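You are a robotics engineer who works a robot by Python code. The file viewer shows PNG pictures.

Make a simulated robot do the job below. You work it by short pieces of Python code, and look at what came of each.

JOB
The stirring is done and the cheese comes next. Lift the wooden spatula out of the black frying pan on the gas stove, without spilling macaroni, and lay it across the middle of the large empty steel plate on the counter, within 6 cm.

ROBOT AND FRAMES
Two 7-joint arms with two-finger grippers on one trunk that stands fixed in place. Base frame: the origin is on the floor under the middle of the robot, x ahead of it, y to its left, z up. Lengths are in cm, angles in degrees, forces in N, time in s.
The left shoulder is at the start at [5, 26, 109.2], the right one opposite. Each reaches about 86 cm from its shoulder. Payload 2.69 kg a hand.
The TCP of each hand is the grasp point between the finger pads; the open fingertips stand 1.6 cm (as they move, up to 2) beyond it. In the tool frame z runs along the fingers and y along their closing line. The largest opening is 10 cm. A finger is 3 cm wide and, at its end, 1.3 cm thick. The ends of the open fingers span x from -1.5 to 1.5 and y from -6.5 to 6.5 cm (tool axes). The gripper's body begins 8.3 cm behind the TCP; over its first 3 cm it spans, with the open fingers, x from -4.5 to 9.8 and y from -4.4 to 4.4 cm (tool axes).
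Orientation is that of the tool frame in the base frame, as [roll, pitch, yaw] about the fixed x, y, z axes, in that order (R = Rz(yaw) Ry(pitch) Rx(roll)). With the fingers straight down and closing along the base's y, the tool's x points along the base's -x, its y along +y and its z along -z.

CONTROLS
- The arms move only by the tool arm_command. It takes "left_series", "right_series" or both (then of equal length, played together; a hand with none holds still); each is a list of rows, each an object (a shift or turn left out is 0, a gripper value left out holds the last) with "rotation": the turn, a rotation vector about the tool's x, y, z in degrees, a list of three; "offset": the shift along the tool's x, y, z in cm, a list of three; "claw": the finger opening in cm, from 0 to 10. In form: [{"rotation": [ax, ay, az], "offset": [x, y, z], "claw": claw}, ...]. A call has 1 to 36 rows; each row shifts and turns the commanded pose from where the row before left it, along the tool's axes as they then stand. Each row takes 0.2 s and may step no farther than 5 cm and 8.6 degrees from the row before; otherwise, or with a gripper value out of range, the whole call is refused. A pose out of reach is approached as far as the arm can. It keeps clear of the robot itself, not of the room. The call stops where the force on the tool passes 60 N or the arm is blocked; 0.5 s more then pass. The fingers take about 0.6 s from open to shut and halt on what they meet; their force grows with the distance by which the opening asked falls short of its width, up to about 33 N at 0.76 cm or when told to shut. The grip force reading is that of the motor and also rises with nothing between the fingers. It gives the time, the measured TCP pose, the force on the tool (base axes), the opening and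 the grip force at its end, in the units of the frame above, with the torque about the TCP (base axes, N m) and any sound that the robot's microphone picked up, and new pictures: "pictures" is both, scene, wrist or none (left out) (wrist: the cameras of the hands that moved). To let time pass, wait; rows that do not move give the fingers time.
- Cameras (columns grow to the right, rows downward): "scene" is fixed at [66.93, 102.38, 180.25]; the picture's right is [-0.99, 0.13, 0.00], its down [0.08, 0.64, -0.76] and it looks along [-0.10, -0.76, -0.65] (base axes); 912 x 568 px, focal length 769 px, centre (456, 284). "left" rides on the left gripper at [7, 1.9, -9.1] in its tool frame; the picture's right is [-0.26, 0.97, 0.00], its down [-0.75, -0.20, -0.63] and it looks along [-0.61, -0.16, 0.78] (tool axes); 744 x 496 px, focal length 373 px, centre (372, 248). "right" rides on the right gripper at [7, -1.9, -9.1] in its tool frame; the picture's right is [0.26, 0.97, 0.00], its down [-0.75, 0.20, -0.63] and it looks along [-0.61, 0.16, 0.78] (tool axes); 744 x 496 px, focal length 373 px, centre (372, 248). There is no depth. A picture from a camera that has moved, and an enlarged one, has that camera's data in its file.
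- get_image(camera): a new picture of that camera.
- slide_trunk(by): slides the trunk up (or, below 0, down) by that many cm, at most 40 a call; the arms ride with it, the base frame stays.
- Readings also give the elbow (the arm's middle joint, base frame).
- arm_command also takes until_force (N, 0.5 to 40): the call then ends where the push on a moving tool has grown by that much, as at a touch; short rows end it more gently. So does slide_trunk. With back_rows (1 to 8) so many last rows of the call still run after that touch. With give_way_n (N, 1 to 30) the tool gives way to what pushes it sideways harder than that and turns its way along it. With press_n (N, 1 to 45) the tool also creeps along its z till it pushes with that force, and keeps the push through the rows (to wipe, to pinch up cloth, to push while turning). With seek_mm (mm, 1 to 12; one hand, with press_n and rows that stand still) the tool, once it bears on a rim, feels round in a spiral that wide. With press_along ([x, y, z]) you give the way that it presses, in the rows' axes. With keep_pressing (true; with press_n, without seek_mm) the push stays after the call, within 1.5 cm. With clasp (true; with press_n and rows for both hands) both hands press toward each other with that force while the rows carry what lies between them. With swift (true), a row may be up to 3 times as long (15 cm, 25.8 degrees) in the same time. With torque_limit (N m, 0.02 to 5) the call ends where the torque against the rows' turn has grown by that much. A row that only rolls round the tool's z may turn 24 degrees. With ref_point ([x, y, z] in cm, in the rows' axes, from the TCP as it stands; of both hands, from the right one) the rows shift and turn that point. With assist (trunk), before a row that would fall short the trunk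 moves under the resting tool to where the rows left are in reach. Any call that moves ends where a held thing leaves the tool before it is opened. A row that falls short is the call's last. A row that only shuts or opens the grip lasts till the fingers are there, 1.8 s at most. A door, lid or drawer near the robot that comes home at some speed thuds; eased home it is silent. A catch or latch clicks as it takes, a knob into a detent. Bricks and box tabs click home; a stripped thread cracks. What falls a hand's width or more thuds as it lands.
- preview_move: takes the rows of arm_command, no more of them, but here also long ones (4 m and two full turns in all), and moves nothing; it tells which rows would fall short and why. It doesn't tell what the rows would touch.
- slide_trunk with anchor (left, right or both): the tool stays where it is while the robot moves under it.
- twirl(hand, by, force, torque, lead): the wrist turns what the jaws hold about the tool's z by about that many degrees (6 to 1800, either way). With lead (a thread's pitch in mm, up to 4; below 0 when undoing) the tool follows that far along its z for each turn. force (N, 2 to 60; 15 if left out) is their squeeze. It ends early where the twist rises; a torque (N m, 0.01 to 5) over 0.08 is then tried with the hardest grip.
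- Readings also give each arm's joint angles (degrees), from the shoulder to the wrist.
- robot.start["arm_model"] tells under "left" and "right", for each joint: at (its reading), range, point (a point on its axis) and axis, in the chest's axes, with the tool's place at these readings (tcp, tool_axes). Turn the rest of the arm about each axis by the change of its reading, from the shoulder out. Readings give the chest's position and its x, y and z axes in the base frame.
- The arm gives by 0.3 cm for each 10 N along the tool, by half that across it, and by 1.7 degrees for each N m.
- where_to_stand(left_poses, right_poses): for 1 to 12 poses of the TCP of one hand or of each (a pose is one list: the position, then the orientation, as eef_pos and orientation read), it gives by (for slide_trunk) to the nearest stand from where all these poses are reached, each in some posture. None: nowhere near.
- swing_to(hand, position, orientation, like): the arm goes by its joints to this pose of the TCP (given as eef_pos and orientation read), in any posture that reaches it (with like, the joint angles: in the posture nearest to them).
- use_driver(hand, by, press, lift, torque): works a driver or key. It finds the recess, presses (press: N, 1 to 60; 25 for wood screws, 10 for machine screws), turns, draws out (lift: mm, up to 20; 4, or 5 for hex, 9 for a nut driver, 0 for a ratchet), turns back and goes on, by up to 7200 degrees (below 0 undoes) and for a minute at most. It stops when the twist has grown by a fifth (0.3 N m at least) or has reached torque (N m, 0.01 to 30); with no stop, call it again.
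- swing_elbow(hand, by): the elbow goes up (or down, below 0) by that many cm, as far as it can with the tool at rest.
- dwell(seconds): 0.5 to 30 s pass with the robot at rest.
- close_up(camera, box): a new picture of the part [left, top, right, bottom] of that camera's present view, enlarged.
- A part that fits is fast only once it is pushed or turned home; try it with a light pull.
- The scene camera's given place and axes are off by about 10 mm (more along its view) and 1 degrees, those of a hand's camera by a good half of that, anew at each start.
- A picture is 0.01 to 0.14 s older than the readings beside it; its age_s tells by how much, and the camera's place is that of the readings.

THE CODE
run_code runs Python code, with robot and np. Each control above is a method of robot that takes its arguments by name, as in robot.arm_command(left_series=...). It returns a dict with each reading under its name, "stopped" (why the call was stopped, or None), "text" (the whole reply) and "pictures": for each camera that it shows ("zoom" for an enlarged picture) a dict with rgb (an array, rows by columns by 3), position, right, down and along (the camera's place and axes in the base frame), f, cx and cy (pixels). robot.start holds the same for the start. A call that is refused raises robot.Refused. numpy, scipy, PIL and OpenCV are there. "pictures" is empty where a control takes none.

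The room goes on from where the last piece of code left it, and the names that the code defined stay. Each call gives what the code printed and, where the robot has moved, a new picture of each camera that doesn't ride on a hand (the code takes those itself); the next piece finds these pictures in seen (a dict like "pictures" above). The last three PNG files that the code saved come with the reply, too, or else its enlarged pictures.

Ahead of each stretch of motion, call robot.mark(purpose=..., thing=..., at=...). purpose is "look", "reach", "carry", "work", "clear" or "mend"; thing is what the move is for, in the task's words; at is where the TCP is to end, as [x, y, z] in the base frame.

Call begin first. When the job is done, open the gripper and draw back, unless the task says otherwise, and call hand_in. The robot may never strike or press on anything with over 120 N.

Request:
begin()

```text
The code runs in /workdir/runs/start0.
time: 0.0
left_eef_pos: [35.47, 12.53, 117.0]
left_orientation: [179.9, 0.0, 179.9]
left_ft_force: [-0.2, 0.8, -0.4]
left_moment: [0.01, 0.01, -0.03]
left_width: 9.98
left_finger_force: 0.0
left_joint angles: [116.3, 29.7, -69.4, 102.5, 122.7, -115.2, 84.7]
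left_elbow: [31.13, 40.63, 122.98]
right_eef_pos: [41.56, -16.31, 116.5]
right_orientation: [180.0, 0.1, 179.9]
right_ft_force: [-0.3, -0.2, 0.9]
right_moment: [0.0, 0.02, 0.01]
right_width: 9.97
right_finger_force: 0.1
right_joint angles: [116.9, 33.5, -75.9, 95.0, -62.6, 115.2, -109.4]
right_elbow: [30.59, -42.59, 122.46]
trunk travel left (down, up): [-15.0, 17.3]
chest position: [0.07, -0.02, 109.28]
chest axes: [[1.0, -0.0002, 0.0], [0.0002, 1.0, 0.0], [0.0, 0.0, 1.0]]
at 0 s; pictures: scene
```

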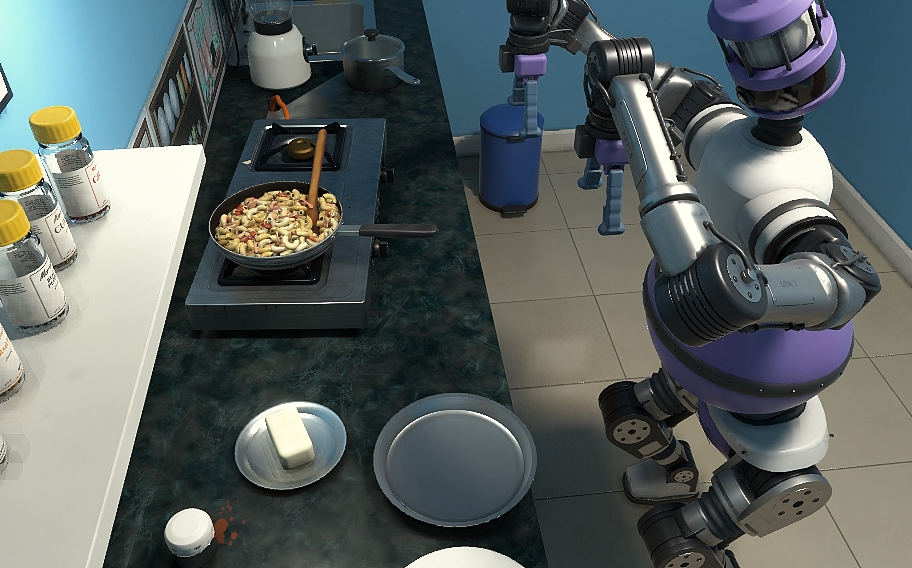

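```python
import numpy as np
from PIL import Image
print(robot.start.keys())
print(robot.start["arm_model"])
s=robot.start["pictures"]["scene"]
print({k:v for k,v in s.items() if k!='rgb'})
L=robot.get_image(camera="left"); R=robot.get_image(camera="right")
l0=L["pictures"]["left"]; r0=R["pictures"]["right"]
for p in (l0,r0): print({k:v for k,v in p.items() if k!='rgb'})
Image.fromarray(l0["rgb"]).save("l0.png"); Image.fromarray(r0["rgb"]).save("r0.png")
z=robot.close_up(camera="scene",box=[195,105,450,305]); z0=z["pictures"]["zoom"]
Image.fromarray(z0["rgb"]).save("z0.png")
print({k:v for k,v in z0.items() if k!='rgb'}, z0["rgb"].shape)
```

```text
dict_keys(['stopped', 'text', 'time', 'left_eef_pos', 'left_orientation', 'left_ft_force', 'left_moment', 'left_width', 'left_finger_force', 'left_joint angles', 'left_elbow', 'right_eef_pos', 'right_orientation', 'right_ft_force', 'right_moment', 'right_width', 'right_finger_force', 'right_joint angles', 'right_elbow', 'trunk travel left (down, up)', 'chest position', 'chest axes', 'pictures', 'arm_model'])
{'left': {'at': [116.32, 29.67, -69.37, 102.51, 122.72, -115.17, 84.68], 'range': [[-66.0, 170.0], [-23.0, 147.0], [-147.0, 147.0], [2.0, 144.0], [-164.0, 164.0], [-115.0, 115.0], [-172.0, 172.0]], 'point': [[5.0, 19.14, 0.0], [5.0, 26.0, 0.0], [12.71, 30.9, 3.81], [31.22, 40.71, 13.76], [33.71, 32.1, 19.09], [35.54, 12.49, 28.35], [35.54, 12.49, 22.85]], 'axis': [[0.0, -1.0, 0.0], [-0.4435, 0.0, 0.8963], [-0.7788, -0.495, -0.3853], [0.5713, -0.3061, -0.7615], [-0.0841, 0.9011, -0.4254], [-0.9957, -0.0929, 0.0001], [0.0001, 0.0001, 1.0]], 'slides': [False, False, False, False, False, False, False], 'tcp': [35.54, 12.49, 7.85], 'tool_axes': [[-1.0, -0.0001, 0.0001], [-0.0001, 1.0, -0.0001], [-0.0001, -0.0001, -1.0]]}, 'right':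 {'at': [116.89, 33.53, -75.86, 95.02, -62.64, 115.16, -109.4], 'range': [[-66.0, 170.0], [-23.0, 147.0], [-147.0, 147.0], [2.0, 144.0], [-164.0, 164.0], [-115.0, 115.0], [-172.0, 172.0]], 'point': [[5.0, -19.14, 0.0], [5.0, -26.0, 0.0], [12.36, -31.47, 3.73], [30.27, -42.61, 13.36], [34.9, -34.83, 18.55], [41.44, -16.26, 27.8], [41.44, -16.26, 22.3]], 'axis': [[0.0, -1.0, 0.0], [0.4522, 0.0, -0.8919], [0.7435, -0.5524, 0.377], [-0.5589, -0.2037, 0.8038], [0.3008, 0.8536, 0.4254], [-0.9432, 0.3323, 0.0002], [-0.0001, 0.0003, -1.0]], 'slides': [False, False, False, False, False, False, False], 'tcp': [41.44, -16.25, 7.3], 'tool_axes': [[-1.0, 0.0001, 0.0001], [0.0001, 1.0, 0.0003], [-0.0001, 0.0003, -1.0]]}}
{'position': array([ 66.93, 102.38, 180.25]), 'right': array([-0.9913,  0.1314,  0.    ]), 'down': array([ 0.0849,  0.6404, -0.7633]), 'along': array([-0.1003, -0.7567, -0.646 ]), 'f': 768.9, 'cx': 456.0, 'cy': 284.0, 'age_s': 0.1}
{'position': array([ 28.59,  14.34, 126.28]), 'right': array([0.2587, 0.966 , 0.0015]), 'down': array([ 0.7495, -0.2017,  0.6305]), 'along': array([ 0.6094, -0.162 , -0.7761]), 'f': 373.1, 'cx': 372.0, 'cy': 248.0, 'age_s': 0.088}
{'position': array([ 34.44, -18.08, 125.56]), 'right': array([-0.2587,  0.966 ,  0.0015]), 'down': array([0.75  , 0.1998, 0.6306]), 'along': array([ 0.6088,  0.1642, -0.7761]), 'f': 373.1, 'cx': 372.0, 'cy': 248.0, 'age_s': 0.076}
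{'position': array([ 66.93, 102.38, 180.25]), 'right': array([-0.9913,  0.1314,  0.    ]), 'down': array([ 0.0849,  0.6404, -0.7633]), 'along': array([-0.1003, -0.7567, -0.646 ]), 'f': 2183.8, 'cx': 835.1, 'cy': 508.4, 'age_s': 0.1} (568, 912, 3)
at 0 s; pictures: l0.png, r0.png, z0.png
```

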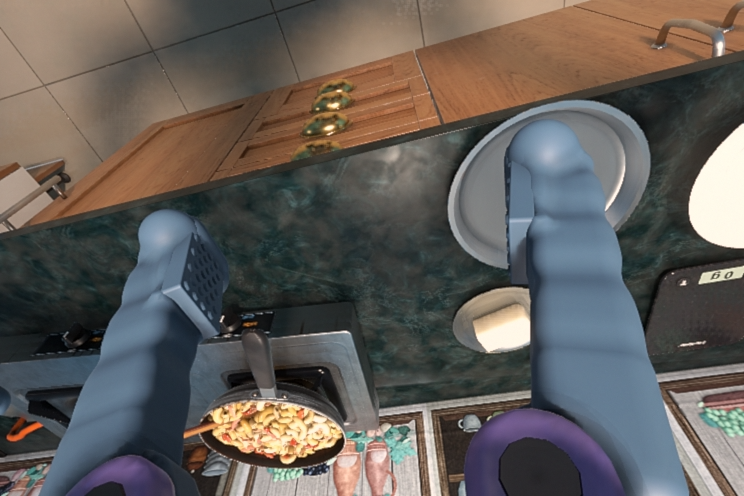

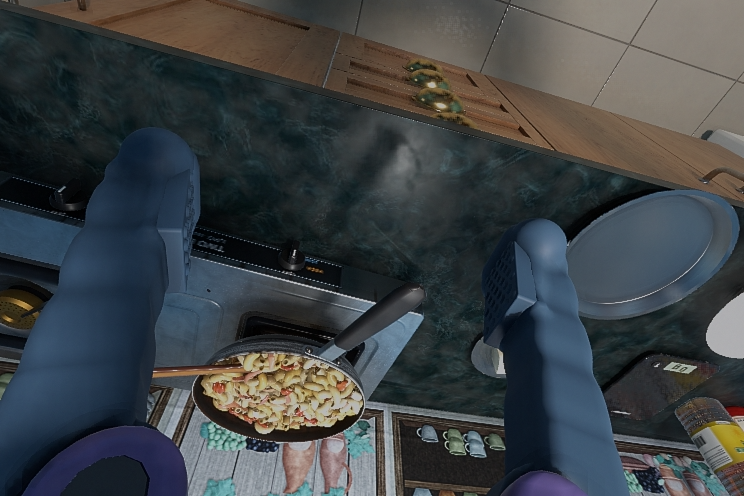

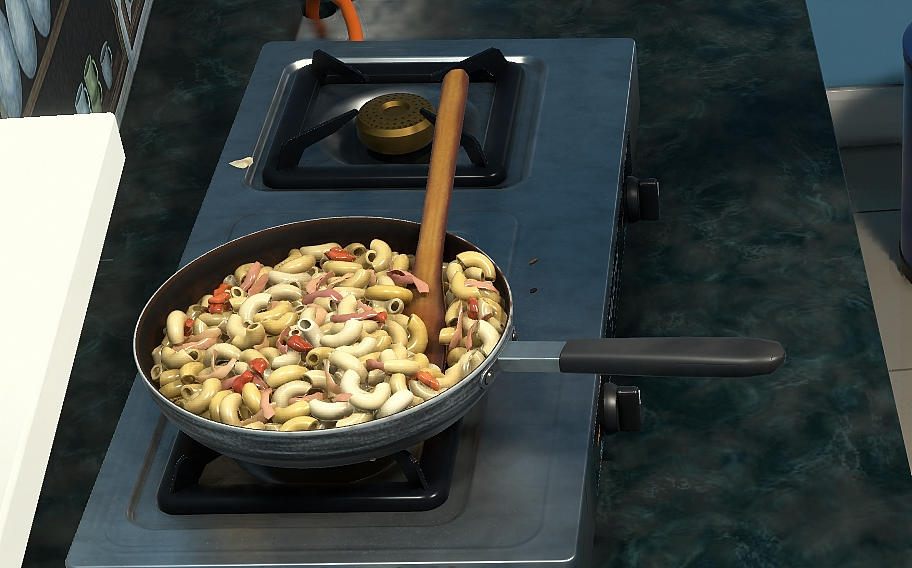

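```python
def zoom(cam,box,name):
    z=robot.close_up(camera=cam,box=box)["pictures"]["zoom"]
    Image.fromarray(z["rgb"]).save(name); print(name,{k:v for k,v in z.items() if k!='rgb'}, z["rgb"].shape); return z
zr=zoom("right",[140,270,440,470],"zr.png")
zl=zoom("left",[160,320,400,480],"zl.png")
zs=zoom("scene",[260,160,380,260],"zs.png")
```

```text
zr.png {'position': array([ 34.44, -18.08, 125.56]), 'right': array([-0.2587,  0.966 ,  0.0015]), 'down': array([0.75  , 0.1998, 0.6306]), 'along': array([ 0.6088,  0.1642, -0.7761]), 'f': 925.2, 'cx': 575.4, 'cy': -54.6, 'age_s': 0.076} (496, 744, 3)
zl.png {'position': array([ 28.59,  14.34, 126.28]), 'right': array([0.2587, 0.966 , 0.0015]), 'down': array([ 0.7495, -0.2017,  0.6305]), 'along': array([ 0.6094, -0.162 , -0.7761]), 'f': 1156.5, 'cx': 657.2, 'cy': -223.2, 'age_s': 0.088} (496, 744, 3)
zs.png {'position': array([ 66.93, 102.38, 180.25]), 'right': array([-0.9913,  0.1314,  0.    ]), 'down': array([ 0.0849,  0.6404, -0.7633]), 'along': array([-0.1003, -0.7567, -0.646 ]), 'f': 4367.5, 'cx': 1228.5, 'cy': 704.3, 'age_s': 0.1} (568, 912, 3)
at 0 s; pictures: zr.png, zl.png, zs.png
```

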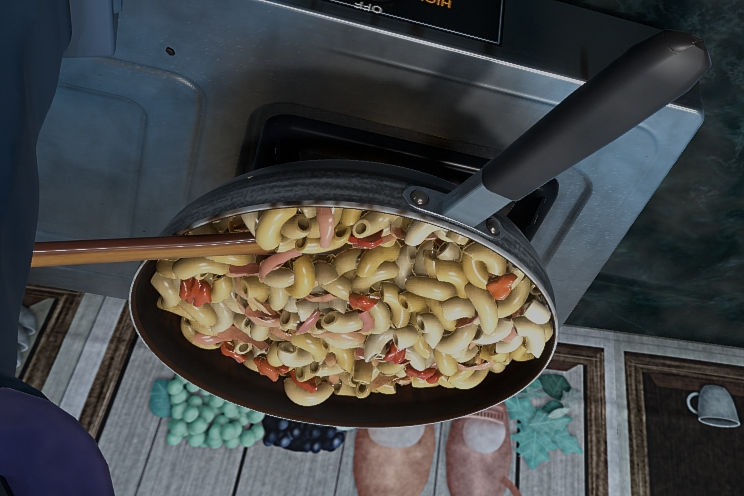

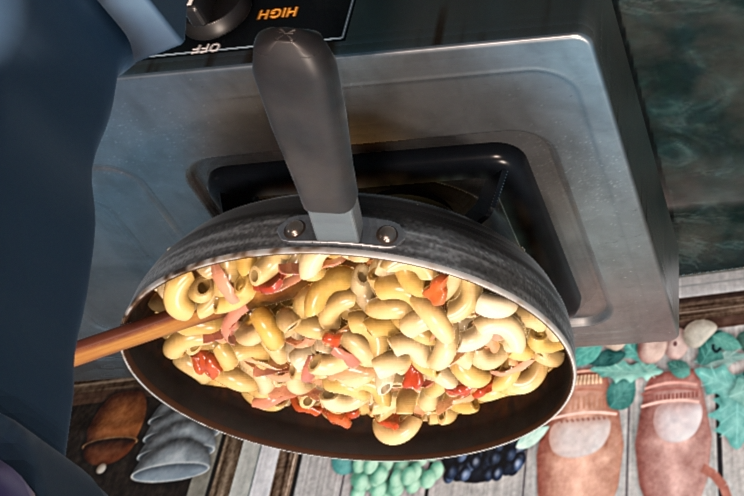

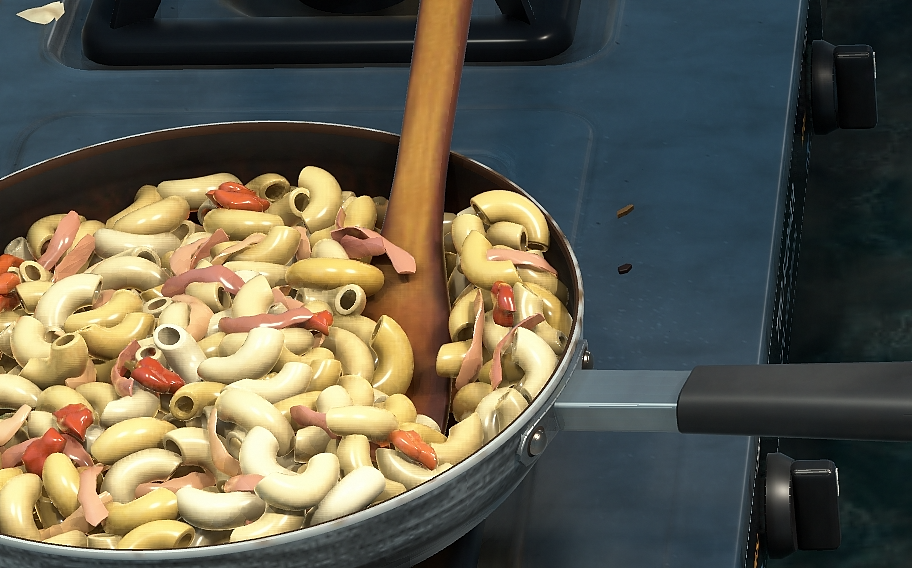

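```python
def ray(c,u,v):
    d=np.array(c["along"])+np.array(c["right"])*(u-c["cx"])/c["f"]+np.array(c["down"])*(v-c["cy"])/c["f"]
    return np.array(c["position"],float), d/np.linalg.norm(d)
def tri(*obs):
    A=np.zeros((3,3));b=np.zeros(3);rs=[]
    for c,u,v in obs:
        o,d=ray(c,u,v);M=np.eye(3)-np.outer(d,d);A+=M;b+=M@o;rs.append((o,M))
    p=np.linalg.solve(A,b)
    return p.round(2),[round(float(np.linalg.norm(M@(p-o))),2) for o,M in rs]
def proj(c,p):
    q=np.array(p)-c["position"];z=q@c["along"]
    return np.array([c["cx"]+c["f"]*(q@c["right"])/z,c["cy"]+c["f"]*(q@c["down"])/z])
def onz(c,u,v,z):
    o,d=ray(c,u,v);return (o+d*(z-o[2])/d[2]).round(2)
print("handle tip",tri((z0,784,357),(zr,695,45),(zl,288,38)))
print("rivet +y",tri((zs,537,440),(zr,493,227),(zl,387,236)))
print("rivet -y",tri((zs,588,358),(zr,420,197),(zl,294,229)))
print("red piece", tri((zs,413,447),(zr,502,286),(zl,437,290)))
print("stove corner", tri((s,365,303),(zr,702,115),(zl,586,38)))
print("stove corner2", tri((s,186,303),(zl,668,337)))
print("cheese", tri((s,295,455),(l0,528,325)))
# lines: the spatula
def plane(c,a,b):
    o,d1=ray(c,*a);_,d2=ray(c,*b);n=np.cross(d1,d2);n/=np.linalg.norm(n);return n,n@o
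P1=plane(z0,(456,75),(428,275));P2=plane(zr,(35,254),(240,243));P3=plane(zl,(77,353),(190,317))
for Pa,nm in ((P2,'r'),(P3,'l')):
    for uv in ((457,70),(443,170),(432,245),(428,290),(425,350)):
        o,d=ray(z0,*uv);t=(Pa[1]-Pa[0]@o)/(Pa[0]@d);print(nm,uv,(o+d*t).round(2))
zp=zoom("scene",[350,370,570,550],"zp.png")
zpr=zoom("right",[540,170,744,340],"zpr.png")
zpl=zoom("left",[420,80,680,290],"zpl.png")
```

```text
handle tip (array([ 56.58,  -6.7 , 100.55]), [1.05, 0.97, 0.25])
rivet +y (array([ 74.52, -11.13,  97.62]), [0.78, 0.72, 0.11])
rivet -y (array([ 72.8 , -15.11,  97.72]), [0.7, 0.74, 0.13])
red piece (array([78.2 , -9.89, 98.61]), [0.71, 0.66, 0.06])
stove corner (array([70.38, -0.36, 91.13]), [1.24, 0.97, 0.33])
stove corner2 (array([100.71,  -3.95,  91.03]), [0.48, 0.48])
cheese (array([82.07, 27.24, 85.88]), [0.85, 0.85])
r (457, 70) [ 75.32 -37.92 104.11]
r (443, 170) [ 76.59 -29.25 101.27]
r (432, 245) [ 77.52 -23.12  99.25]
r (428, 290) [ 77.88 -19.43  98.16]
r (425, 350) [ 78.19 -14.55  96.82]
l (457, 70) [ 75.42 -39.59 103.2 ]
l (443, 170) [ 76.66 -30.28 100.66]
l (432, 245) [ 77.58 -23.75  98.84]
l (428, 290) [ 77.92 -19.82  97.89]
l (425, 350) [ 78.2  -14.63  96.77]
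zp.png {'position': array([ 66.93, 102.38, 180.25]), 'right': array([-0.9913,  0.1314,  0.    ]), 'down': array([ 0.0849,  0.6404, -0.7633]), 'along': array([-0.1003, -0.7567, -0.646 ]), 'f': 2426.4, 'cx': 443.4, 'cy': -271.4, 'age_s': 0.1} (568, 912, 3)
zpr.png {'position': array([ 34.44, -18.08, 125.56]), 'right': array([-0.2587,  0.966 ,  0.0015]), 'down': array([0.75  , 0.1998, 0.6306]), 'along': array([ 0.6088,  0.1642, -0.7761]), 'f': 1088.5, 'cx': -341.4, 'cy': 227.6, 'age_s': 0.076} (496, 744, 3)
zpl.png {'position': array([ 28.59,  14.34, 126.28]), 'right': array([0.2587, 0.966 , 0.0015]), 'down': array([ 0.7495, -0.2017,  0.6305]), 'along': array([ 0.6094, -0.162 , -0.7761]), 'f': 881.2, 'cx': -48.4, 'cy': 396.8, 'age_s': 0.088} (496, 744, 3)
at 0 s; pictures: zp.png, zpr.png, zpl.png
```

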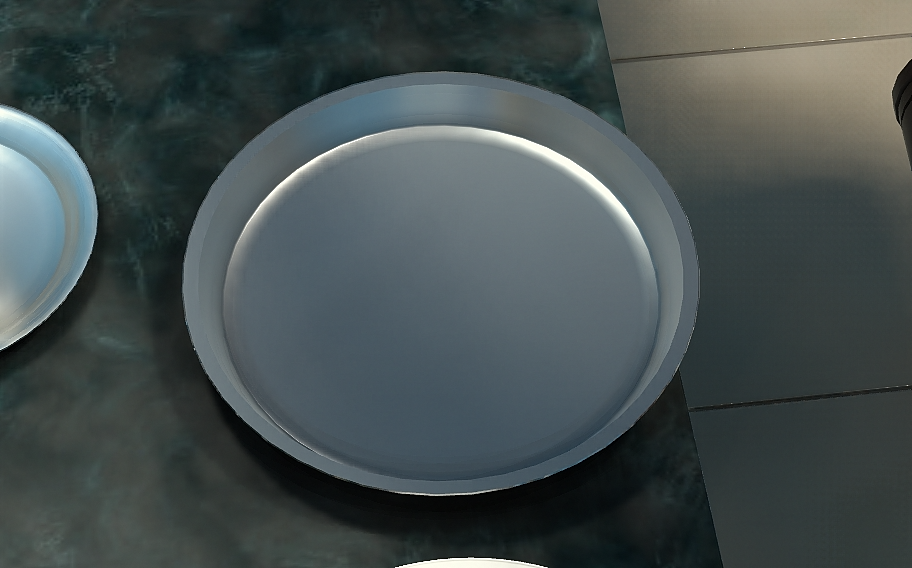

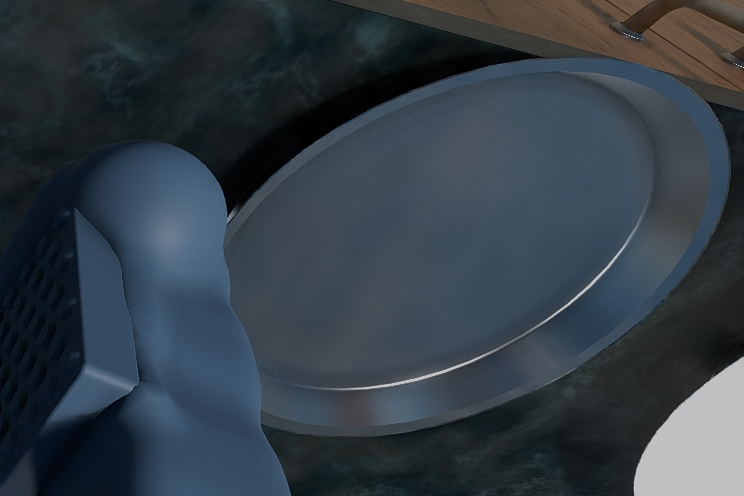

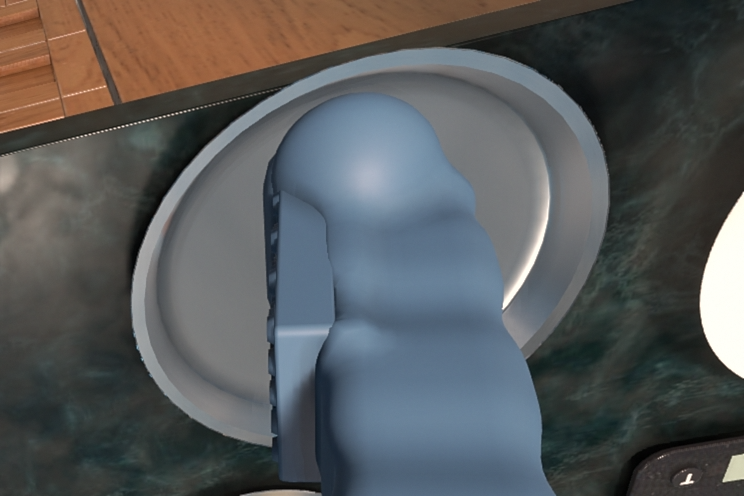

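```python
zf1=zoom("scene",[470,50,630,150],"zf1.png")
zf2=zoom("scene",[530,145,690,245],"zf2.png")
zh=zoom("scene",[245,115,397,210],"zh.png")
for nm,c,t in (("R",zf1,[41.56,-16.31,116.5]),("L",zf2,[35.47,12.53,117.0])):
    for dy in (-5,5):
        print(nm,dy,proj(c,np.array(t)+[0,dy,0]).round(0),proj(c,np.array(t)+[0,dy*1.14,-1.6]).round(0))
```

```text
zf1.png {'position': array([ 66.93, 102.38, 180.25]), 'right': array([-0.9913,  0.1314,  0.    ]), 'down': array([ 0.0849,  0.6404, -0.7633]), 'along': array([-0.1003, -0.7567, -0.646 ]), 'f': 4367.5, 'cx': -77.9, 'cy': 1329.1, 'age_s': 0.1} (568, 912, 3)
zf2.png {'position': array([ 66.93, 102.38, 180.25]), 'right': array([-0.9913,  0.1314,  0.    ]), 'down': array([ 0.0849,  0.6404, -0.7633]), 'along': array([-0.1003, -0.7567, -0.646 ]), 'f': 4367.5, 'cx': -418.7, 'cy': 789.5, 'age_s': 0.1} (568, 912, 3)
zh.png {'position': array([ 66.93, 102.38, 180.25]), 'right': array([-0.9913,  0.1314,  0.    ]), 'down': array([ 0.0849,  0.6404, -0.7633]), 'along': array([-0.1003, -0.7567, -0.646 ]), 'f': 4597.4, 'cx': 1263.2, 'cy': 1010.4, 'age_s': 0.1} (568, 912, 3)
R -5 [205. 289.] [199. 325.]
R 5 [266. 444.] [268. 503.]
L -5 [288. 219.] [275. 255.]
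L 5 [390. 437.] [390. 506.]
at 0 s; pictures: zf1.png, zf2.png, zh.png
```

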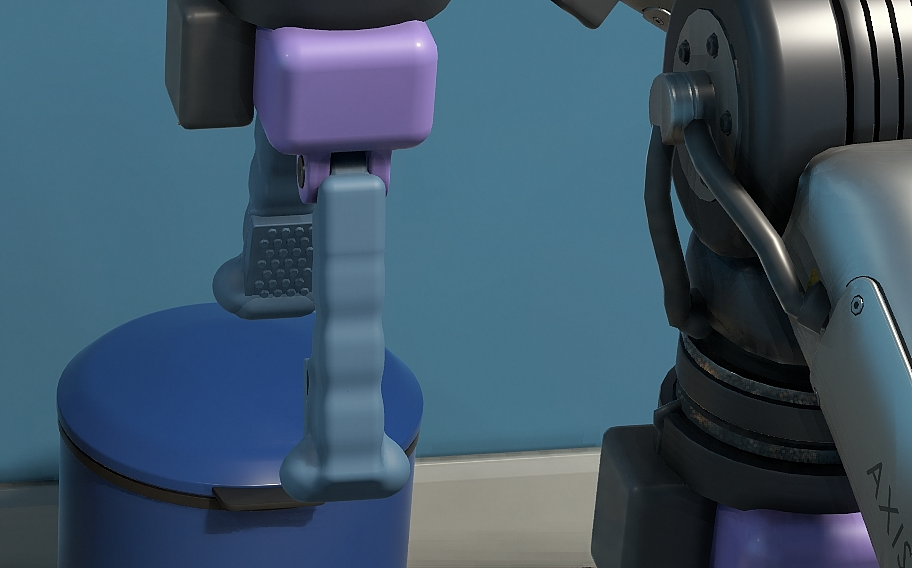

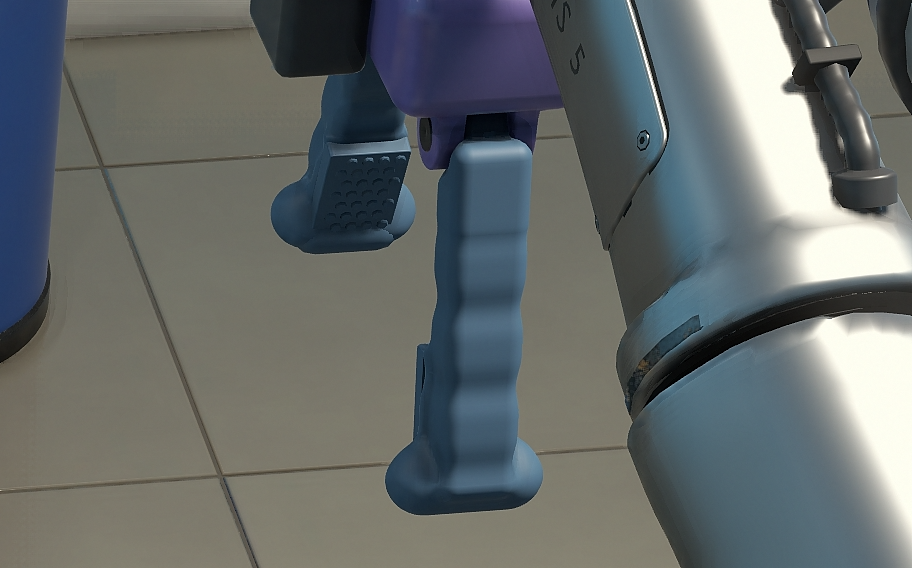

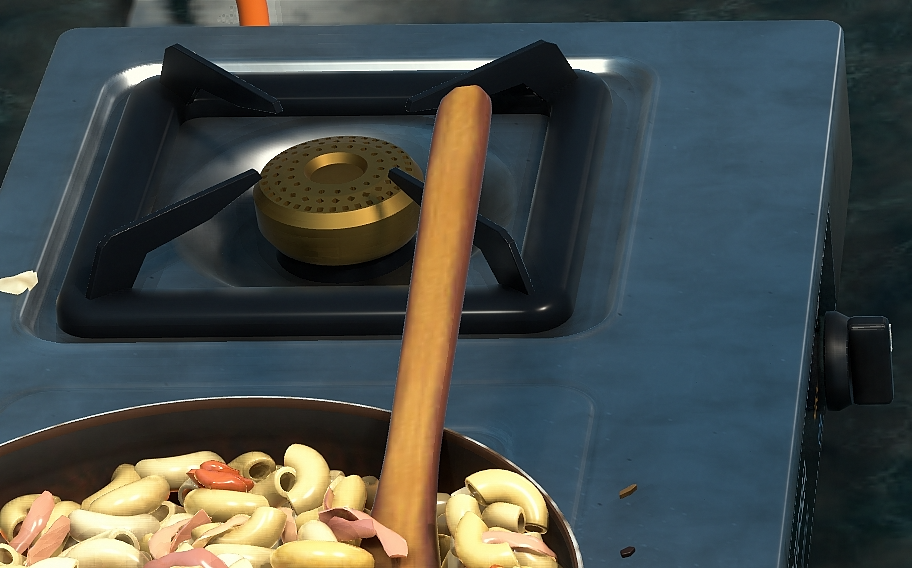

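```python
from scipy.optimize import least_squares
from scipy.spatial.transform import Rotation as Rot
import cv2
def corr(c,p):
    Rm=Rot.from_rotvec(np.radians(p[3:])).as_matrix()
    d=dict(c);d["position"]=np.array(c["position"])+p[:3]
    for k in("right","down","along"): d[k]=Rm@np.array(c[k])
    return d
pts={"riv1":[("s",zs,537,440),("r",zr,493,227),("l",zl,387,236)],
"riv2":[("s",zs,588,358),("r",zr,420,197),("l",zl,294,229)],
"red":[("s",zs,413,447),("r",zr,502,286),("l",zl,437,290)],
"htip":[("s",z0,785,357),("r",zr,697,43),("l",zl,288,36)],
"crumb":[("s",zs,625,269),("r",zr,171,51)]}
known=[(zf1,276,288,[41.56,-16.31-5.75,115.7]),(zf1,344,470,[41.56,-16.31+5.75,115.7]),(zf2,343,213,[35.47,12.53-5.75,116.2]),(zf2,464,478,[35.47,12.53+5.75,116.2])]
plate=[("s",zp,[(183,285),(440,71),(699,275),(440,495),(600,117),(300,465),(240,150),(640,415)]),
("r",zpr,[(560,58),(730,165),(350,436),(600,357),(300,155),(690,85),(690,277),(450,75)]),
("l",zpl,[(132,300),(440,47),(609,195),(250,444),(200,155),(560,325),(300,81),(560,90)])]
pan=[("s",z0,[(134,345),(350,217),(513,310),(300,434),(200,254),(170,402),(450,391),(480,252)]),
("r",zr,[(130,300),(350,427),(557,325),(300,203),(200,391),(500,400),(500,251)]),
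("l",zl,[(123,350),(400,459),(577,380),(330,245),(220,422),(500,288),(520,441)])]
names=list(pts)
def unpack(x):
    cp={"s":x[0:6],"r":x[6:12],"l":x[12:18]}
    return cp,x[18:22],x[22:26],x[26:].reshape(-1,3)
def circ_res(c,uv,C):
    th=np.linspace(0,2*np.pi,1441);P=np.c_[C[0]+C[3]*np.cos(th),C[1]+C[3]*np.sin(th),np.full_like(th,C[2])]
    q=P-c["position"];z=q@c["along"];U=np.c_[c["cx"]+c["f"]*(q@c["right"])/z,c["cy"]+c["f"]*(q@c["down"])/z]
    out=[]
    for p in uv:
        i=np.argmin(((U[:-1]-p)**2).sum(1));t=U[i+1]-U[i];t/=np.linalg.norm(t);e=p-U[i];out.append(t[0]*e[1]-t[1]*e[0])
    return np.array(out)
def res(x):
    cp,Cp,Cn,P=unpack(x);r=[]
    r+=list(cp["s"]/[.7,.9,.9,.7,.7,.7]);r+=list(cp["r"]/[.4,.4,.4,.4,.4,.4]);r+=list(cp["l"]/[.4,.4,.4,.4,.4,.4])
    for n,p in zip(names,P):
        for k,c,u,v in pts[n]: r+=list((proj(corr(c,cp[k]),p)-[u,v])/3)
    for c,u,v,p in known: r+=list((proj(corr(c,cp["s"]),p)-[u,v])/[4,8])
    for k,c,uv in plate: r+=list(circ_res(corr(c,cp[k]),np.array(uv,float),Cp)/2.5)
    for k,c,uv in pan: r+=list(circ_res(corr(c,cp[k]),np.array(uv,float),Cn)/2.5)
    return np.array(r)
x0=np.r_[np.zeros(18),[60,30,86,12],[84,-15,99,11],np.array([tri(*[o[1:] for o in pts[n]])[0] for n in names]).ravel()]
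sol=least_squares(res,x0,loss="soft_l1",diff_step=None,x_scale=1.0)
cp,Cp,Cn,P=unpack(sol.x)
np.set_printoptions(precision=2,suppress=True,linewidth=150)
print(cp);print("plate",Cp,"pan",Cn);print(dict(zip(names,P)));print(sol.fun)
Z0,ZS,ZH,ZP,S=[corr(c,cp["s"]) for c in (z0,zs,zh,zp,s)];ZR=corr(zr,cp["r"]);ZL=corr(zl,cp["l"])
P2=plane(ZR,(35,254),(240,243));P3=plane(ZL,(77,353),(190,317))
for Pa,nm in ((P2,'r'),(P3,'l')):
    for uv in ((457,70),(443,170),(432,245),(428,290),(425,350)):
        o,d=ray(Z0,*uv);t=(Pa[1]-Pa[0]@o)/(Pa[0]@d);print(nm,uv,(o+d*t).round(2))
```

```text
{'s': array([ 0.01,  0.12,  0.04,  0.15, -0.12,  1.02]), 'r': array([-0.13, -0.09, -0.13,  0.12,  0.77, -0.16]), 'l': array([ 0.09,  0.35, -0.1 , -0.27,  0.57,  0.48])}
plate [58.98 29.99 83.84 12.54] pan [ 87.   -17.7   97.01  12.2 ]
{'riv1': array([ 76.36, -11.39,  96.08]), 'riv2': array([ 74.7 , -15.57,  96.13]), 'red': array([ 80.13, -10.07,  97.1 ]), 'htip': array([57.74, -6.82, 99.35]), 'crumb': array([ 73.97, -29.89,  89.77])}
[ 0.01  0.14  0.04  0.21 -0.17  1.46 -0.33 -0.22 -0.33  0.31  1.93 -0.39  0.23  0.88 -0.24 -0.68  1.42  1.2   0.   -0.29 -0.18  0.16  0.39 -0.49
  0.15  0.1  -0.29  0.27  0.14 -0.06  0.1  -0.15 -0.36  0.11  0.47 -0.22 -0.16 -0.06  0.09 -0.09 -0.03  0.02 -0.06 -0.09  0.09 -0.12 -0.31  0.2
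 -0.38 -0.09  1.38  1.   -0.19 -0.41 -0.61  0.24  0.3  -0.12 -0.07  1.12 -0.12 -0.62 -0.48 -1.39 -0.78  0.59 -0.19  0.38  0.8   0.88 -0.12  0.78
 -0.19  0.33 -0.27  0.67  0.27 -0.65 -0.21 -0.12  0.37  0.04  0.86 -0.71 -0.22 -0.76 -0.4   0.19 -0.17 -0.07  1.38 -0.81 -0.18  0.29  0.14  0.18
  1.64 -2.39  0.1   1.83]
r (457, 70) [ 78.28 -41.07 101.82]
r (443, 170) [ 79.42 -32.06  98.98]
r (432, 245) [ 80.26 -25.7   96.95]
r (428, 290) [ 80.56 -21.88  95.87]
r (425, 350) [ 80.78 -16.82  94.56]
l (457, 70) [ 78.31 -41.56 101.55]
l (443, 170) [ 79.42 -32.12  98.95]
l (432, 245) [ 80.24 -25.49  97.09]
l (428, 290) [ 80.52 -21.5   96.12]
l (425, 350) [ 80.71 -16.24  94.97]
at 0 s; pictures: none, as the robot has not moved
```

```python
L0=corr(l0,cp["l"]);R0=corr(r0,cp["r"])
# counter's front top edge
Pe=plane(L0,(100,214),(700,68)); Pe2=plane(R0,(100,40),(600,165))
for uv in ((455,140),(490,305),(510,390),(547,560)):
    o,d=ray(S,*uv)
    print([ (o+d*(Pa[1]-Pa[0]@o)/(Pa[0]@d)).round(1) for Pa in (Pe,Pe2)])
def Rof(o): return Rot.from_euler("xyz",o,degrees=True).as_matrix()
def eul(Rm): return Rot.from_matrix(Rm).as_euler("xyz",degrees=True)
def unit(v): v=np.array(v,float);return v/np.linalg.norm(v)
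def spframe(az,el,roll=0):
    az,el=np.radians([az,el]);a=np.array([np.cos(az)*np.cos(el),np.sin(az)*np.cos(el),-np.sin(el)])
    w=np.array([np.sin(az),-np.cos(az),0]);n=np.cross(w,a)
    Rr=Rot.from_rotvec(a*np.radians(roll)).as_matrix()
    return a,Rr@w,Rr@n
def toolR(az,el,phi,roll=0):
    a,w,n=spframe(az,el,roll);f=np.radians(phi);z=np.sin(f)*a+np.cos(f)*w;y=-n
    return np.c_[np.cross(y,z),y,z]
def rows_for(p0,R0_,poses,claws=None):
    rows=[];p=np.array(p0,float);Rm=R0_
    for i,(q,Q) in enumerate(poses):
        r={"offset":[float(v) for v in Rm.T@(q-p)],"rotation":[float(v) for v in Rot.from_matrix(Rm.T@Q).as_rotvec(degrees=True)]}
        if claws is not None and claws[i] is not None: r["claw"]=float(claws[i])
        rows.append(r);p=np.array(q,float);Rm=Q
    return rows
st=robot.start
p_st=np.array(st["right_eef_pos"]);R_st=Rof(st["right_orientation"])
for phi in (30,40):
    a,w,n=spframe(83,17.5);G=np.array([78.6,-38.4,100.8]);RG=toolR(83,17.5,phi)
    T=G+27*a
    a2=spframe(78,60)[0];G2=T+[1,-4,1]-27*a2;R2=toolR(78,60,phi)
    G3=G2+[0,0,9]
    a4=spframe(52,0)[0];G4=np.array([59,30,84.3])-15.3*a4;R4=toolR(52,0,phi)
    poses=[(G-10*RG[:,2],RG),(G,RG),(G2,R2),(G3,R2),(np.array([58,-8,112]),toolR(60,15,phi)),(G4+[0,0,6],R4),(G4,R4),(G4-8*R4[:,2],R4)]
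    print(phi,[ (p.round(1),eul(Q).round(0)) for p,Q in poses])
    print(robot.preview_move(right_series=rows_for(p_st,R_st,poses))["text"])
    print(robot.where_to_stand(right_poses=[list(map(float,np.r_[p,eul(Q)])) for p,Q in poses])["text"])
```

```text
[array([ 47.7, -69.6,  81.1]), array([ 48.1, -65.8,  83.3])]
[array([47.9, -7. , 80.5]), array([48. , -6.7, 80.7])]
[array([47.8, 15.3, 80.8]), array([47.7, 15. , 80.5])]
[array([47.9, 47.1, 80.6]), array([47.6, 46.3, 79.2])]
30 [(array([ 69.4, -42.1, 102.3]), array([-99., -15., -66.])), (array([ 78.6, -38.4, 100.8]), array([-99., -15., -66.])), (array([ 79.9, -30. , 117.1]), array([-131.,  -49.,  -53.])), (array([ 79.9, -30. , 126.1]), array([-131.,  -49.,  -53.])), (array([ 58,  -8, 112]), array([-98., -13., -89.])), (array([49.6, 17.9, 90.3]), array([-90.,   0., -98.])), (array([49.6, 17.9, 84.3]), array([-90.,   0., -98.])), (array([41.7, 19.1, 84.3]), array([-90.,   0., -98.]))]
right hand would fall short: row 1, 2, 3, 4, 5, 6, 7, 8 (row 1: joint 3, 7 at its end (1 is at the shoulder); short by 13.6 cm and 47.0 degrees; no clear posture reaches the last pose from here; it does with the tool turned by [1.0, 11.0, 11.0] degrees about the base axes; with assist the robot looks for a place from which the rows are in reach)
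by: None
40 [(array([ 70.2, -43.6, 102.7]), array([-101.,  -13.,  -56.])), (array([ 78.6, -38.4, 100.8]), array([-101.,  -13.,  -56.])), (array([ 79.9, -30. , 117.1]), array([-138.,  -42.,  -43.])), (array([ 79.9, -30. , 126.1]), array([-138.,  -42.,  -43.])), (array([ 58,  -8, 112]), array([-100.,  -11.,  -79.])), (array([49.6, 17.9, 90.3]), array([-90.,   0., -88.])), (array([49.6, 17.9, 84.3]), array([-90.,   0., -88.])), (array([41.6, 17.7, 84.3]), array([-90.,   0., -88.]))]
right hand would fall short: row 1, 2, 3, 4, 5, 6, 7, 8 (row 1: joint 3, 7 at its end (1 is at the shoulder); short by 21.1 cm and 73.0 degrees; another posture of the arm reaches the last pose; with assist the robot looks for a place from which the rows are in reach)
by: None
at 0 s; pictures: scene
```

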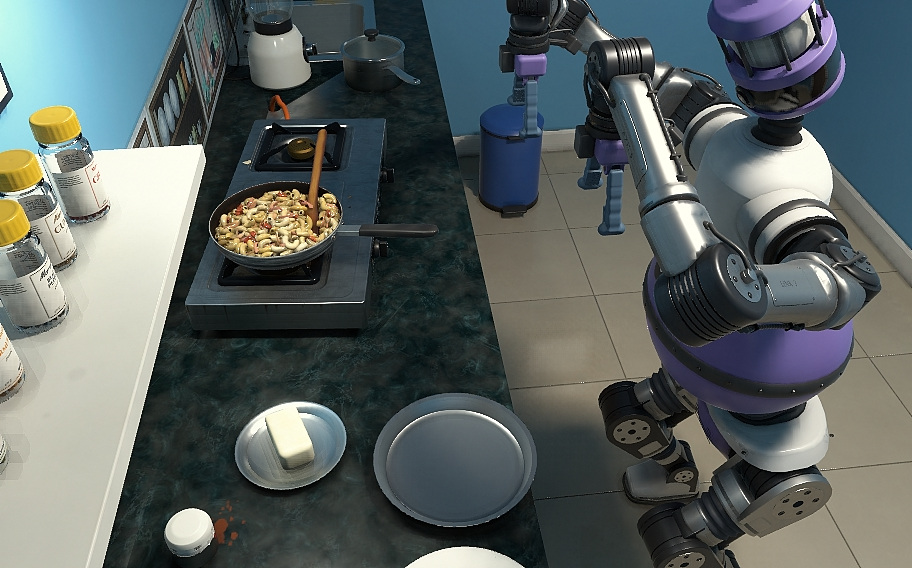

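```python
am=robot.start["arm_model"]["right"];q0=np.array(am["at"]);lim=np.array(am["range"]);PT=np.array(am["point"]);AX=np.array(am["axis"]);AX/=np.linalg.norm(AX,axis=1)[:,None]
TA=np.array(am["tool_axes"]).T;TCP0=np.array(am["tcp"]);CH=np.array(st["chest position"])
def rotm(k,t):
    K=np.array([[0,-k[2],k[1]],[k[2],0,-k[0]],[-k[1],k[0],0]]);return np.eye(3)+np.sin(t)*K+(1-np.cos(t))*K@K
def fk(q,dz=0,full=False):
    Rm=np.eye(3);t=np.zeros(3);pts_=[];axs=[]
    for i in range(7):
        pts_.append(Rm@PT[i]+t+CH+[0,0,dz]);axs.append(Rm@AX[i])
        Ri=rotm(AX[i],np.radians(q[i]-q0[i]));t=Rm@(PT[i]-Ri@PT[i])+t;Rm=Rm@Ri
    p=Rm@TCP0+t+CH+[0,0,dz]
    return (p,Rm@TA,np.array(pts_),np.array(axs)) if full else (p,Rm@TA)
def ik(p,Q,qi,dz=0,it=100):
    q=np.array(qi,float)
    for _ in range(it):
        pp,Rm,P_,A_=fk(q,dz,True)
        e=np.r_[p-pp,20*Rot.from_matrix(Q@Rm.T).as_rotvec()]
        if np.linalg.norm(e)<0.02:break
        J=np.vstack([np.cross(A_,pp-P_).T,20*A_.T])
        free=np.ones(7,bool)
        for k in range(3):
            Jf=J*free;dq=np.degrees(Jf.T@np.linalg.solve(Jf@Jf.T+1.0*np.eye(6),e))
            bad=((q<=lim[:,0]+1e-6)&(dq<0))|((q>=lim[:,1]-1e-6)&(dq>0))
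            if not bad.any():break
            free&=~bad
        dq*=min(1,15/np.abs(dq).max());q=np.clip(q+dq,lim[:,0],lim[:,1])
    return q,np.linalg.norm(e)
rng=np.random.default_rng(0)
def sols(p,Q,dz=0,n=25):
    out=[]
    for _ in range(n):
        q,e=ik(p,Q,rng.uniform(lim[:,0],lim[:,1]),dz)
        if e<0.1: out.append(np.r_[q,fk(q,dz,True)[2][3]])
    return np.array(sorted(out,key=lambda r:r[-1])) if out else None
np.set_printoptions(precision=0,suppress=True,linewidth=150)
F=np.diag([-1,-1,1.])
phi=38
for flip in (np.eye(3),F):
    print("flip",flip[0,0])
    print(sols(G,toolR(83,17.5,phi)@flip,n=16))
    print(sols(G4,toolR(52,0,phi)@flip,n=16))
np.set_printoptions(precision=2,suppress=True,linewidth=150)
```

```text
flip 1.0
[[  59.   29.  -10.   50.   82.  -50. -158.   31.  -41.   96.]
 [  65.    6.   41.   50.   36.  -71. -172.   35.  -31.   97.]
 [  65.    6.   41.   50.   36.  -71. -172.   35.  -31.   97.]
 [  74.   -0.   64.   50. -164.   76.   -2.   37.  -28.  101.]
 [  69.   42.  -52.   50.  -59.   34.   17.   29.  -47.  101.]
 [  78.   46.  -74.   50.  -35.   28.    8.   29.  -48.  105.]
 [  90.   46. -101.   50.   -1.   26.  -11.   29.  -48.  109.]
 [ 107.    9.  146.   50.  125.   63.  -38.   37.  -32.  117.]]
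[[  21.  -23.  -64.   69.  103.   68.  172.   17.  -11.   82.]
 [  21.  -23.  -64.   69.  -77.  -68.   -8.   17.  -11.   82.]
 [  21.  -23.  -64.   69.  -77.  -68.   -8.   17.  -11.   82.]
 [  23.  -22.  -67.   69.  106.   70.  172.   17.  -12.   82.]
 [  38.  -18.  -84.   69.  -54.  -83.   -1.   24.  -14.   85.]
 [  67.  -23. -116.   69.  -12.  -99.   22.   32.  -11.   97.]]
flip -1.0
[[  58.   22.    4.   50.   69.  -57.   20.   32.  -39.   95.]
 [  61.   12.   26.   51. -131.   66. -166.   34.  -34.   95.]
 [  63.    9.   33.   50.   44.  -68.   11.   35.  -32.   96.]
 [  72.    0.   61.   51.   19.  -75.   -1.   37.  -28.  100.]
 [  95.   45. -112.   50.   15.   26.  161.   30.  -48.  111.]
 [  96.   45. -114.   50. -163.  -26.  -20.   30.  -48.  111.]
 [ 100.   43. -123.   50.   29.   28.  153.   30.  -48.  112.]
 [ 100.   43. -123.   50. -150.  -28.  -27.   30.  -47.  112.]
 [  97.   -0.  117.   50.  150.   73.  153.   38.  -28.  113.]
 [ 106.    7.  142.   51.  128.   65.  143.   37.  -31.  117.]
 [ 107.    9.  146.   51.  124.   63.  142.   37.  -32.  117.]]
[[  21.  -23.  -64.   69.  103.   68.   -8.   17.  -11.   82.]
 [  21.  -23.  -64.   69.  -77.  -68.  172.   17.  -11.   82.]
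 [  21.  -23.  -64.   69.  -77.  -68.  172.   17.  -11.   82.]
 [  21.  -23.  -64.   69.  103.   68.   -8.   17.  -11.   82.]
 [  21.  -23.  -64.   69.  103.   68.   -8.   17.  -11.   82.]
 [  23.  -22.  -66.   69.  -75.  -70.  172.   17.  -12.   82.]
 [  23.  -22.  -66.   69.  -75.  -70.  172.   17.  -12.   82.]
 [  23.  -22.  -66.   69.  -75.  -70.  172.   17.  -12.   82.]
 [  47.  -18.  -94.   69.  138.   90.    5.   28.  -14.   88.]
 [  67.  -23. -116.   69.  -12.  -99. -158.   32.  -11.   97.]]
at 0 s; pictures: none, as the robot has not moved
```

```python
phi=42
a,w,n=spframe(83,17.5);E=np.array([78.3,-41.3,101.6]);G=E+2.2*a;RG=toolR(83,17.5,phi)
Ppre=G-11*RG[:,2]+[0,0,0.5]
qs=np.array(st["right_joint angles"])
qpre,e=ik(Ppre,RG,[65,45,-55,65,-55,40,10]);print(qpre,e,Ppre,eul(RG))
qG,e=ik(G,RG,qpre);print(qG,e)
path=[fk(qs+(qpre-qs)*t) for t in np.linspace(0,1,13)[1:]]
for p,Q in path: print(p.round(1),eul(Q).round(0))
T=E+30*a
G2=T+[1,-3,1]-27.8*spframe(72,60)[0];R2=toolR(72,60,phi);G3=G2+[-2,0,8]
q2,e=ik(G2,R2,qG);print("steep",G2,q2,e);q3,e=ik(G3,R2,q2);print(q3,e)
for az in (60,66,72):
    a4,w4,_=spframe(az,0);G4=np.array([59,30,84.4])-15.4*a4-1.0*w4;R4=toolR(az,0,phi,roll=6)
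    q4,e=ik(G4,R4,[45,-12,-85,69,-54,-75,0]);print(az,G4,R4[:,2],q4,e,fk(q4,0,True)[2][3])
    print(robot.where_to_stand(right_poses=[list(map(float,np.r_[p,eul(Q)])) for p,Q in [(G4,R4),(G4+[0,0,8],R4),(G4-6*a4,R4)]])["text"])
print(robot.preview_move(right_series=rows_for(p_st,R_st,path+[(G,RG),(G2,R2),(G3,R2)]))["text"])
```

```text
[ 64.04  60.87 -50.05  66.28 -49.96  40.32  17.97] 0.003604573696678988 [ 69.59 -45.19 103.65] [-101.91  -12.91  -53.65]
[ 71.65  40.8  -51.84  43.23 -54.38  41.65  11.09] 0.009384193404128391
[ 43.5 -15.5 115.6] [171.  -4. 167.]
[ 45.7 -15.1 114.9] [164. -12. 153.]
[ 48.1 -15.2 114.4] [160. -22. 140.]
[ 50.8 -15.8 113.9] [159. -33. 126.]
[ 53.7 -17.1 113.4] [164. -44. 109.]
[ 56.6 -19.  112.7] [176. -54.  86.]
[ 59.6 -21.7 111.8] [-162.  -59.   54.]
[ 62.5 -25.1 110.7] [-138.  -57.   20.]
[ 65.  -29.2 109.3] [-120.  -49.   -7.]
[ 67.2 -34.  107.6] [-110.  -37.  -26.]
[ 68.7 -39.3 105.7] [-105.  -25.  -41.]
[ 69.6 -45.2 103.7] [-102.  -13.  -54.]
steep [ 78.49 -29.12 117.65] [109.15  29.45 -88.85  50.4  -99.25  56.2   56.09] 0.004681628947733363
[116.08  25.89 -86.72  43.42 -96.08  63.71  51.21] 0.0008637777747263137
60 [50.43 17.16 84.4 ] [ 0.97  0.21 -0.08] [ 40.08  -9.03 -82.36  81.28 -45.09 -72.73  -2.65] 0.013026974417854859 [ 26.05 -18.88  84.75]
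by: -10.0
66 [51.82 16.34 84.4 ] [ 0.95  0.31 -0.08] [ 42.38  -4.1  -82.32  84.41 -41.78 -65.64  -2.43] 0.00023448692313447606 [ 27.36 -21.68  85.25]
by: 0.0
72 [53.29 15.66 84.4 ] [ 0.91  0.41 -0.08] [ 45.03   0.26 -82.46  86.01 -38.67 -57.85  -1.51] 0.0023590091693657203 [ 28.61 -24.19  86.14]
by: 0.0
every row is in reach
at 0 s; pictures: scene
```

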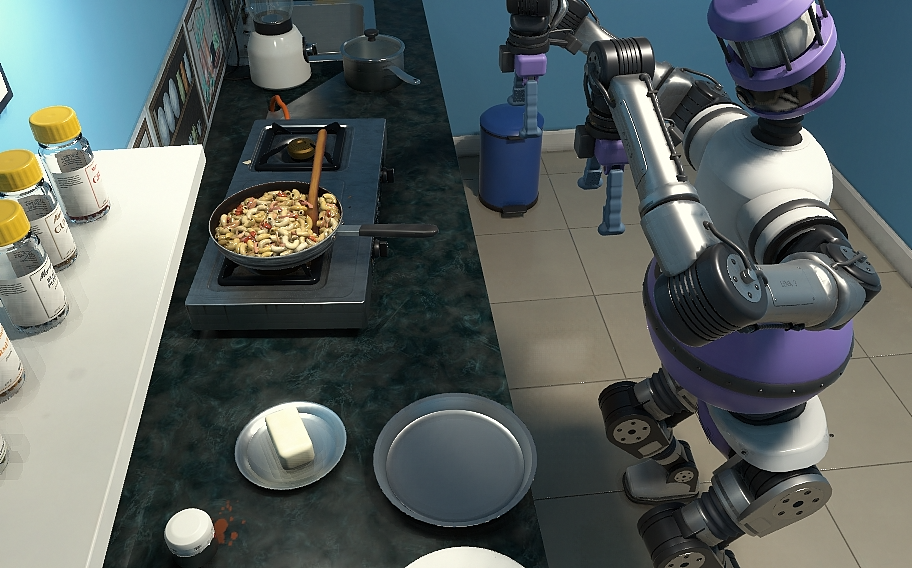

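```python
def slerp(A,B,t): return A@Rot.from_rotvec(Rot.from_matrix(A.T@B).as_rotvec()*t).as_matrix()
def ang(A,B): return np.degrees(Rot.from_matrix(A.T@B).magnitude())
print("geodesic",ang(R_st,RG),"joint path",sum(ang(A,B) for A,B in zip([R_st]+[Q for p,Q in path[:-1]],[Q for p,Q in path])))
Ppre=G-13*RG[:,2]+[0,0,1.0]
def bez(P,t):
    P=[np.array(p,float) for p in P]
    while len(P)>1: P=[(1-t)*p+t*q for p,q in zip(P[:-1],P[1:])]
    return P[0]
ctrl=[p_st,[54,-24,114],Ppre-7*RG[:,2]+[0,3,2],Ppre]
for mix in (0,0.5,1):
    pa=[];q=qs.copy()
    for t in np.linspace(0,1,13)[1:]:
        Qj=fk(qs+(qpre-qs)*t)[1];Qg=slerp(R_st,RG,t);Q=slerp(Qg,Qj,mix) if t<1 else RG
        pa.append((bez(ctrl,t),Q));q,e=ik(*pa[-1],q)
        if mix<1: print(q.round(0),round(e,1))
    a4,w4,_=spframe(66,0);G4=np.array([59,30,84.4])-15.4*a4-1.0*w4;R4=toolR(66,0,phi,roll=6)
    carry=[(bez([G3,[66,-18,120],[52,10,104],G4+[0,0,7]],t),slerp(R2,R4,t)) for t in np.linspace(0,1,11)[1:]]
    print(mix,robot.preview_move(right_series=rows_for(p_st,R_st,pa+[(G,RG),(G2,R2),(G3,R2)]+carry+[(G4,R4),(G4-6*a4,R4)]))["text"])
q=q3.copy()
for p,Q in carry+[(G4,R4)]:
    q,e=ik(p,Q,q);print(p.round(0),q.round(0),round(e,1))
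```

```text
geodesic 146.89917985226097 joint path 216.65223989920398
[ 118.   35.  -79.   96.  -72.  114. -124.] 0.0
[ 117.   38.  -80.   98.  -81.  112. -138.] 0.0
[ 115.   43.  -81.  101.  -91.  107. -152.] 0.0
[ 113.   49.  -82.  105.  -99.  101. -166.] 0.0
[ 151.   47. -135.  109.  -90.   65. -172.] 0.8
[ 155.   49. -147.  113. -104.   50. -172.] 2.2
[ 150.   56. -147.  113. -123.   44. -172.] 3.6
[ 144.   63. -147.  110. -143.   33. -172.] 4.6
[ 138.   68. -147.  101. -162.   12. -172.] 4.2
[ 134.   65. -147.   88. -164.   -8. -172.] 3.3
[ 129.   59. -147.   73. -164.  -26. -172.] 4.6
[ 124.   53. -147.   60. -164.  -41. -172.] 7.2
0 right hand would fall short: row 5, 6, 7, 8, 9, 10, 11, 12, 13, 14, 15, 16, 17, 18, 19, 26, 27 (row 5: joint 7 at its end (1 is at the shoulder); short by 1.4 cm and 4.0 degrees; another posture of the arm reaches the last pose; with assist the robot looks for a place from which the rows are in reach)
[ 115.   37.  -76.   93.  -67.  113. -114.] 0.0
[ 113.   40.  -77.   90.  -70.  112. -118.] 0.0
[ 111.   42.  -77.   86.  -73.  110. -122.] 0.0
[ 110.   44.  -78.   81.  -76.  109. -127.] 0.0
[ 109.   45.  -79.   75.  -78.  108. -131.] 0.0
[ 107.   45.  -80.   67.  -80.  107. -136.] 0.0
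[ 136.   57. -147.   79. -164.  -37. -172.] 13.3
[ 132.   55. -147.   70. -164.  -45. -172.] 11.9
[ 128.   54. -147.   63. -164.  -48. -172.] 10.5
[ 126.   54. -147.   59. -164.  -48. -172.] 9.2
[ 124.   53. -147.   58. -164.  -46. -172.] 8.0
[ 124.   53. -147.   60. -164.  -41. -172.] 7.2
0.5 right hand would fall short: row 7, 8, 9, 10, 11, 12, 13, 14, 15, 16, 17, 18, 19, 26, 27 (row 7: joint 7 at its end (1 is at the shoulder); short by 2.7 cm and 116.0 degrees; another posture of the arm reaches the last pose; with assist the robot looks for a place from which the rows are in reach)
1 right hand would fall short: row 23, 24, 25, 26, 27 (row 23: joint 5, 7 at its end (1 is at the shoulder); short by 5.4 cm and 6.0 degrees; another posture of the arm reaches the last pose; with assist the robot looks for a place from which the rows are in reach)
[ 73. -25. 124.] [ 116.   33.  -88.   64. -100.   61.   70.] 0.0
[ 70. -21. 121.] [ 115.   37.  -89.   80. -107.   59.   89.] 0.0
[ 67. -16. 118.] [ 113.   38.  -91.   92. -116.   58.  109.] 0.0
[ 63. -10. 115.] [ 110.   36.  -91.  102. -128.   59.  128.] 0.0
[ 60.  -5. 111.] [ 106.   30.  -92.  108. -141.   64.  146.] 0.0
[ 58.   1. 107.] [ 100.   23.  -93.  111. -153.   70.  160.] 0.0
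[ 55.   6. 103.] [  94.   14.  -95.  110. -164.   76.  171.] 0.0
[53. 10. 99.] [  89.    7.  -94.  105. -164.   79.  172.] 2.7
[52. 14. 95.] [  84.    1.  -93.   99. -164.   79.  172.] 5.6
[52. 16. 91.] [  80.   -3.  -93.   93. -164.   76.  172.] 8.3
[52. 16. 84.] [  76.   -4.  -97.   88. -164.   71.  172.] 10.0
at 0 s; pictures: scene
```

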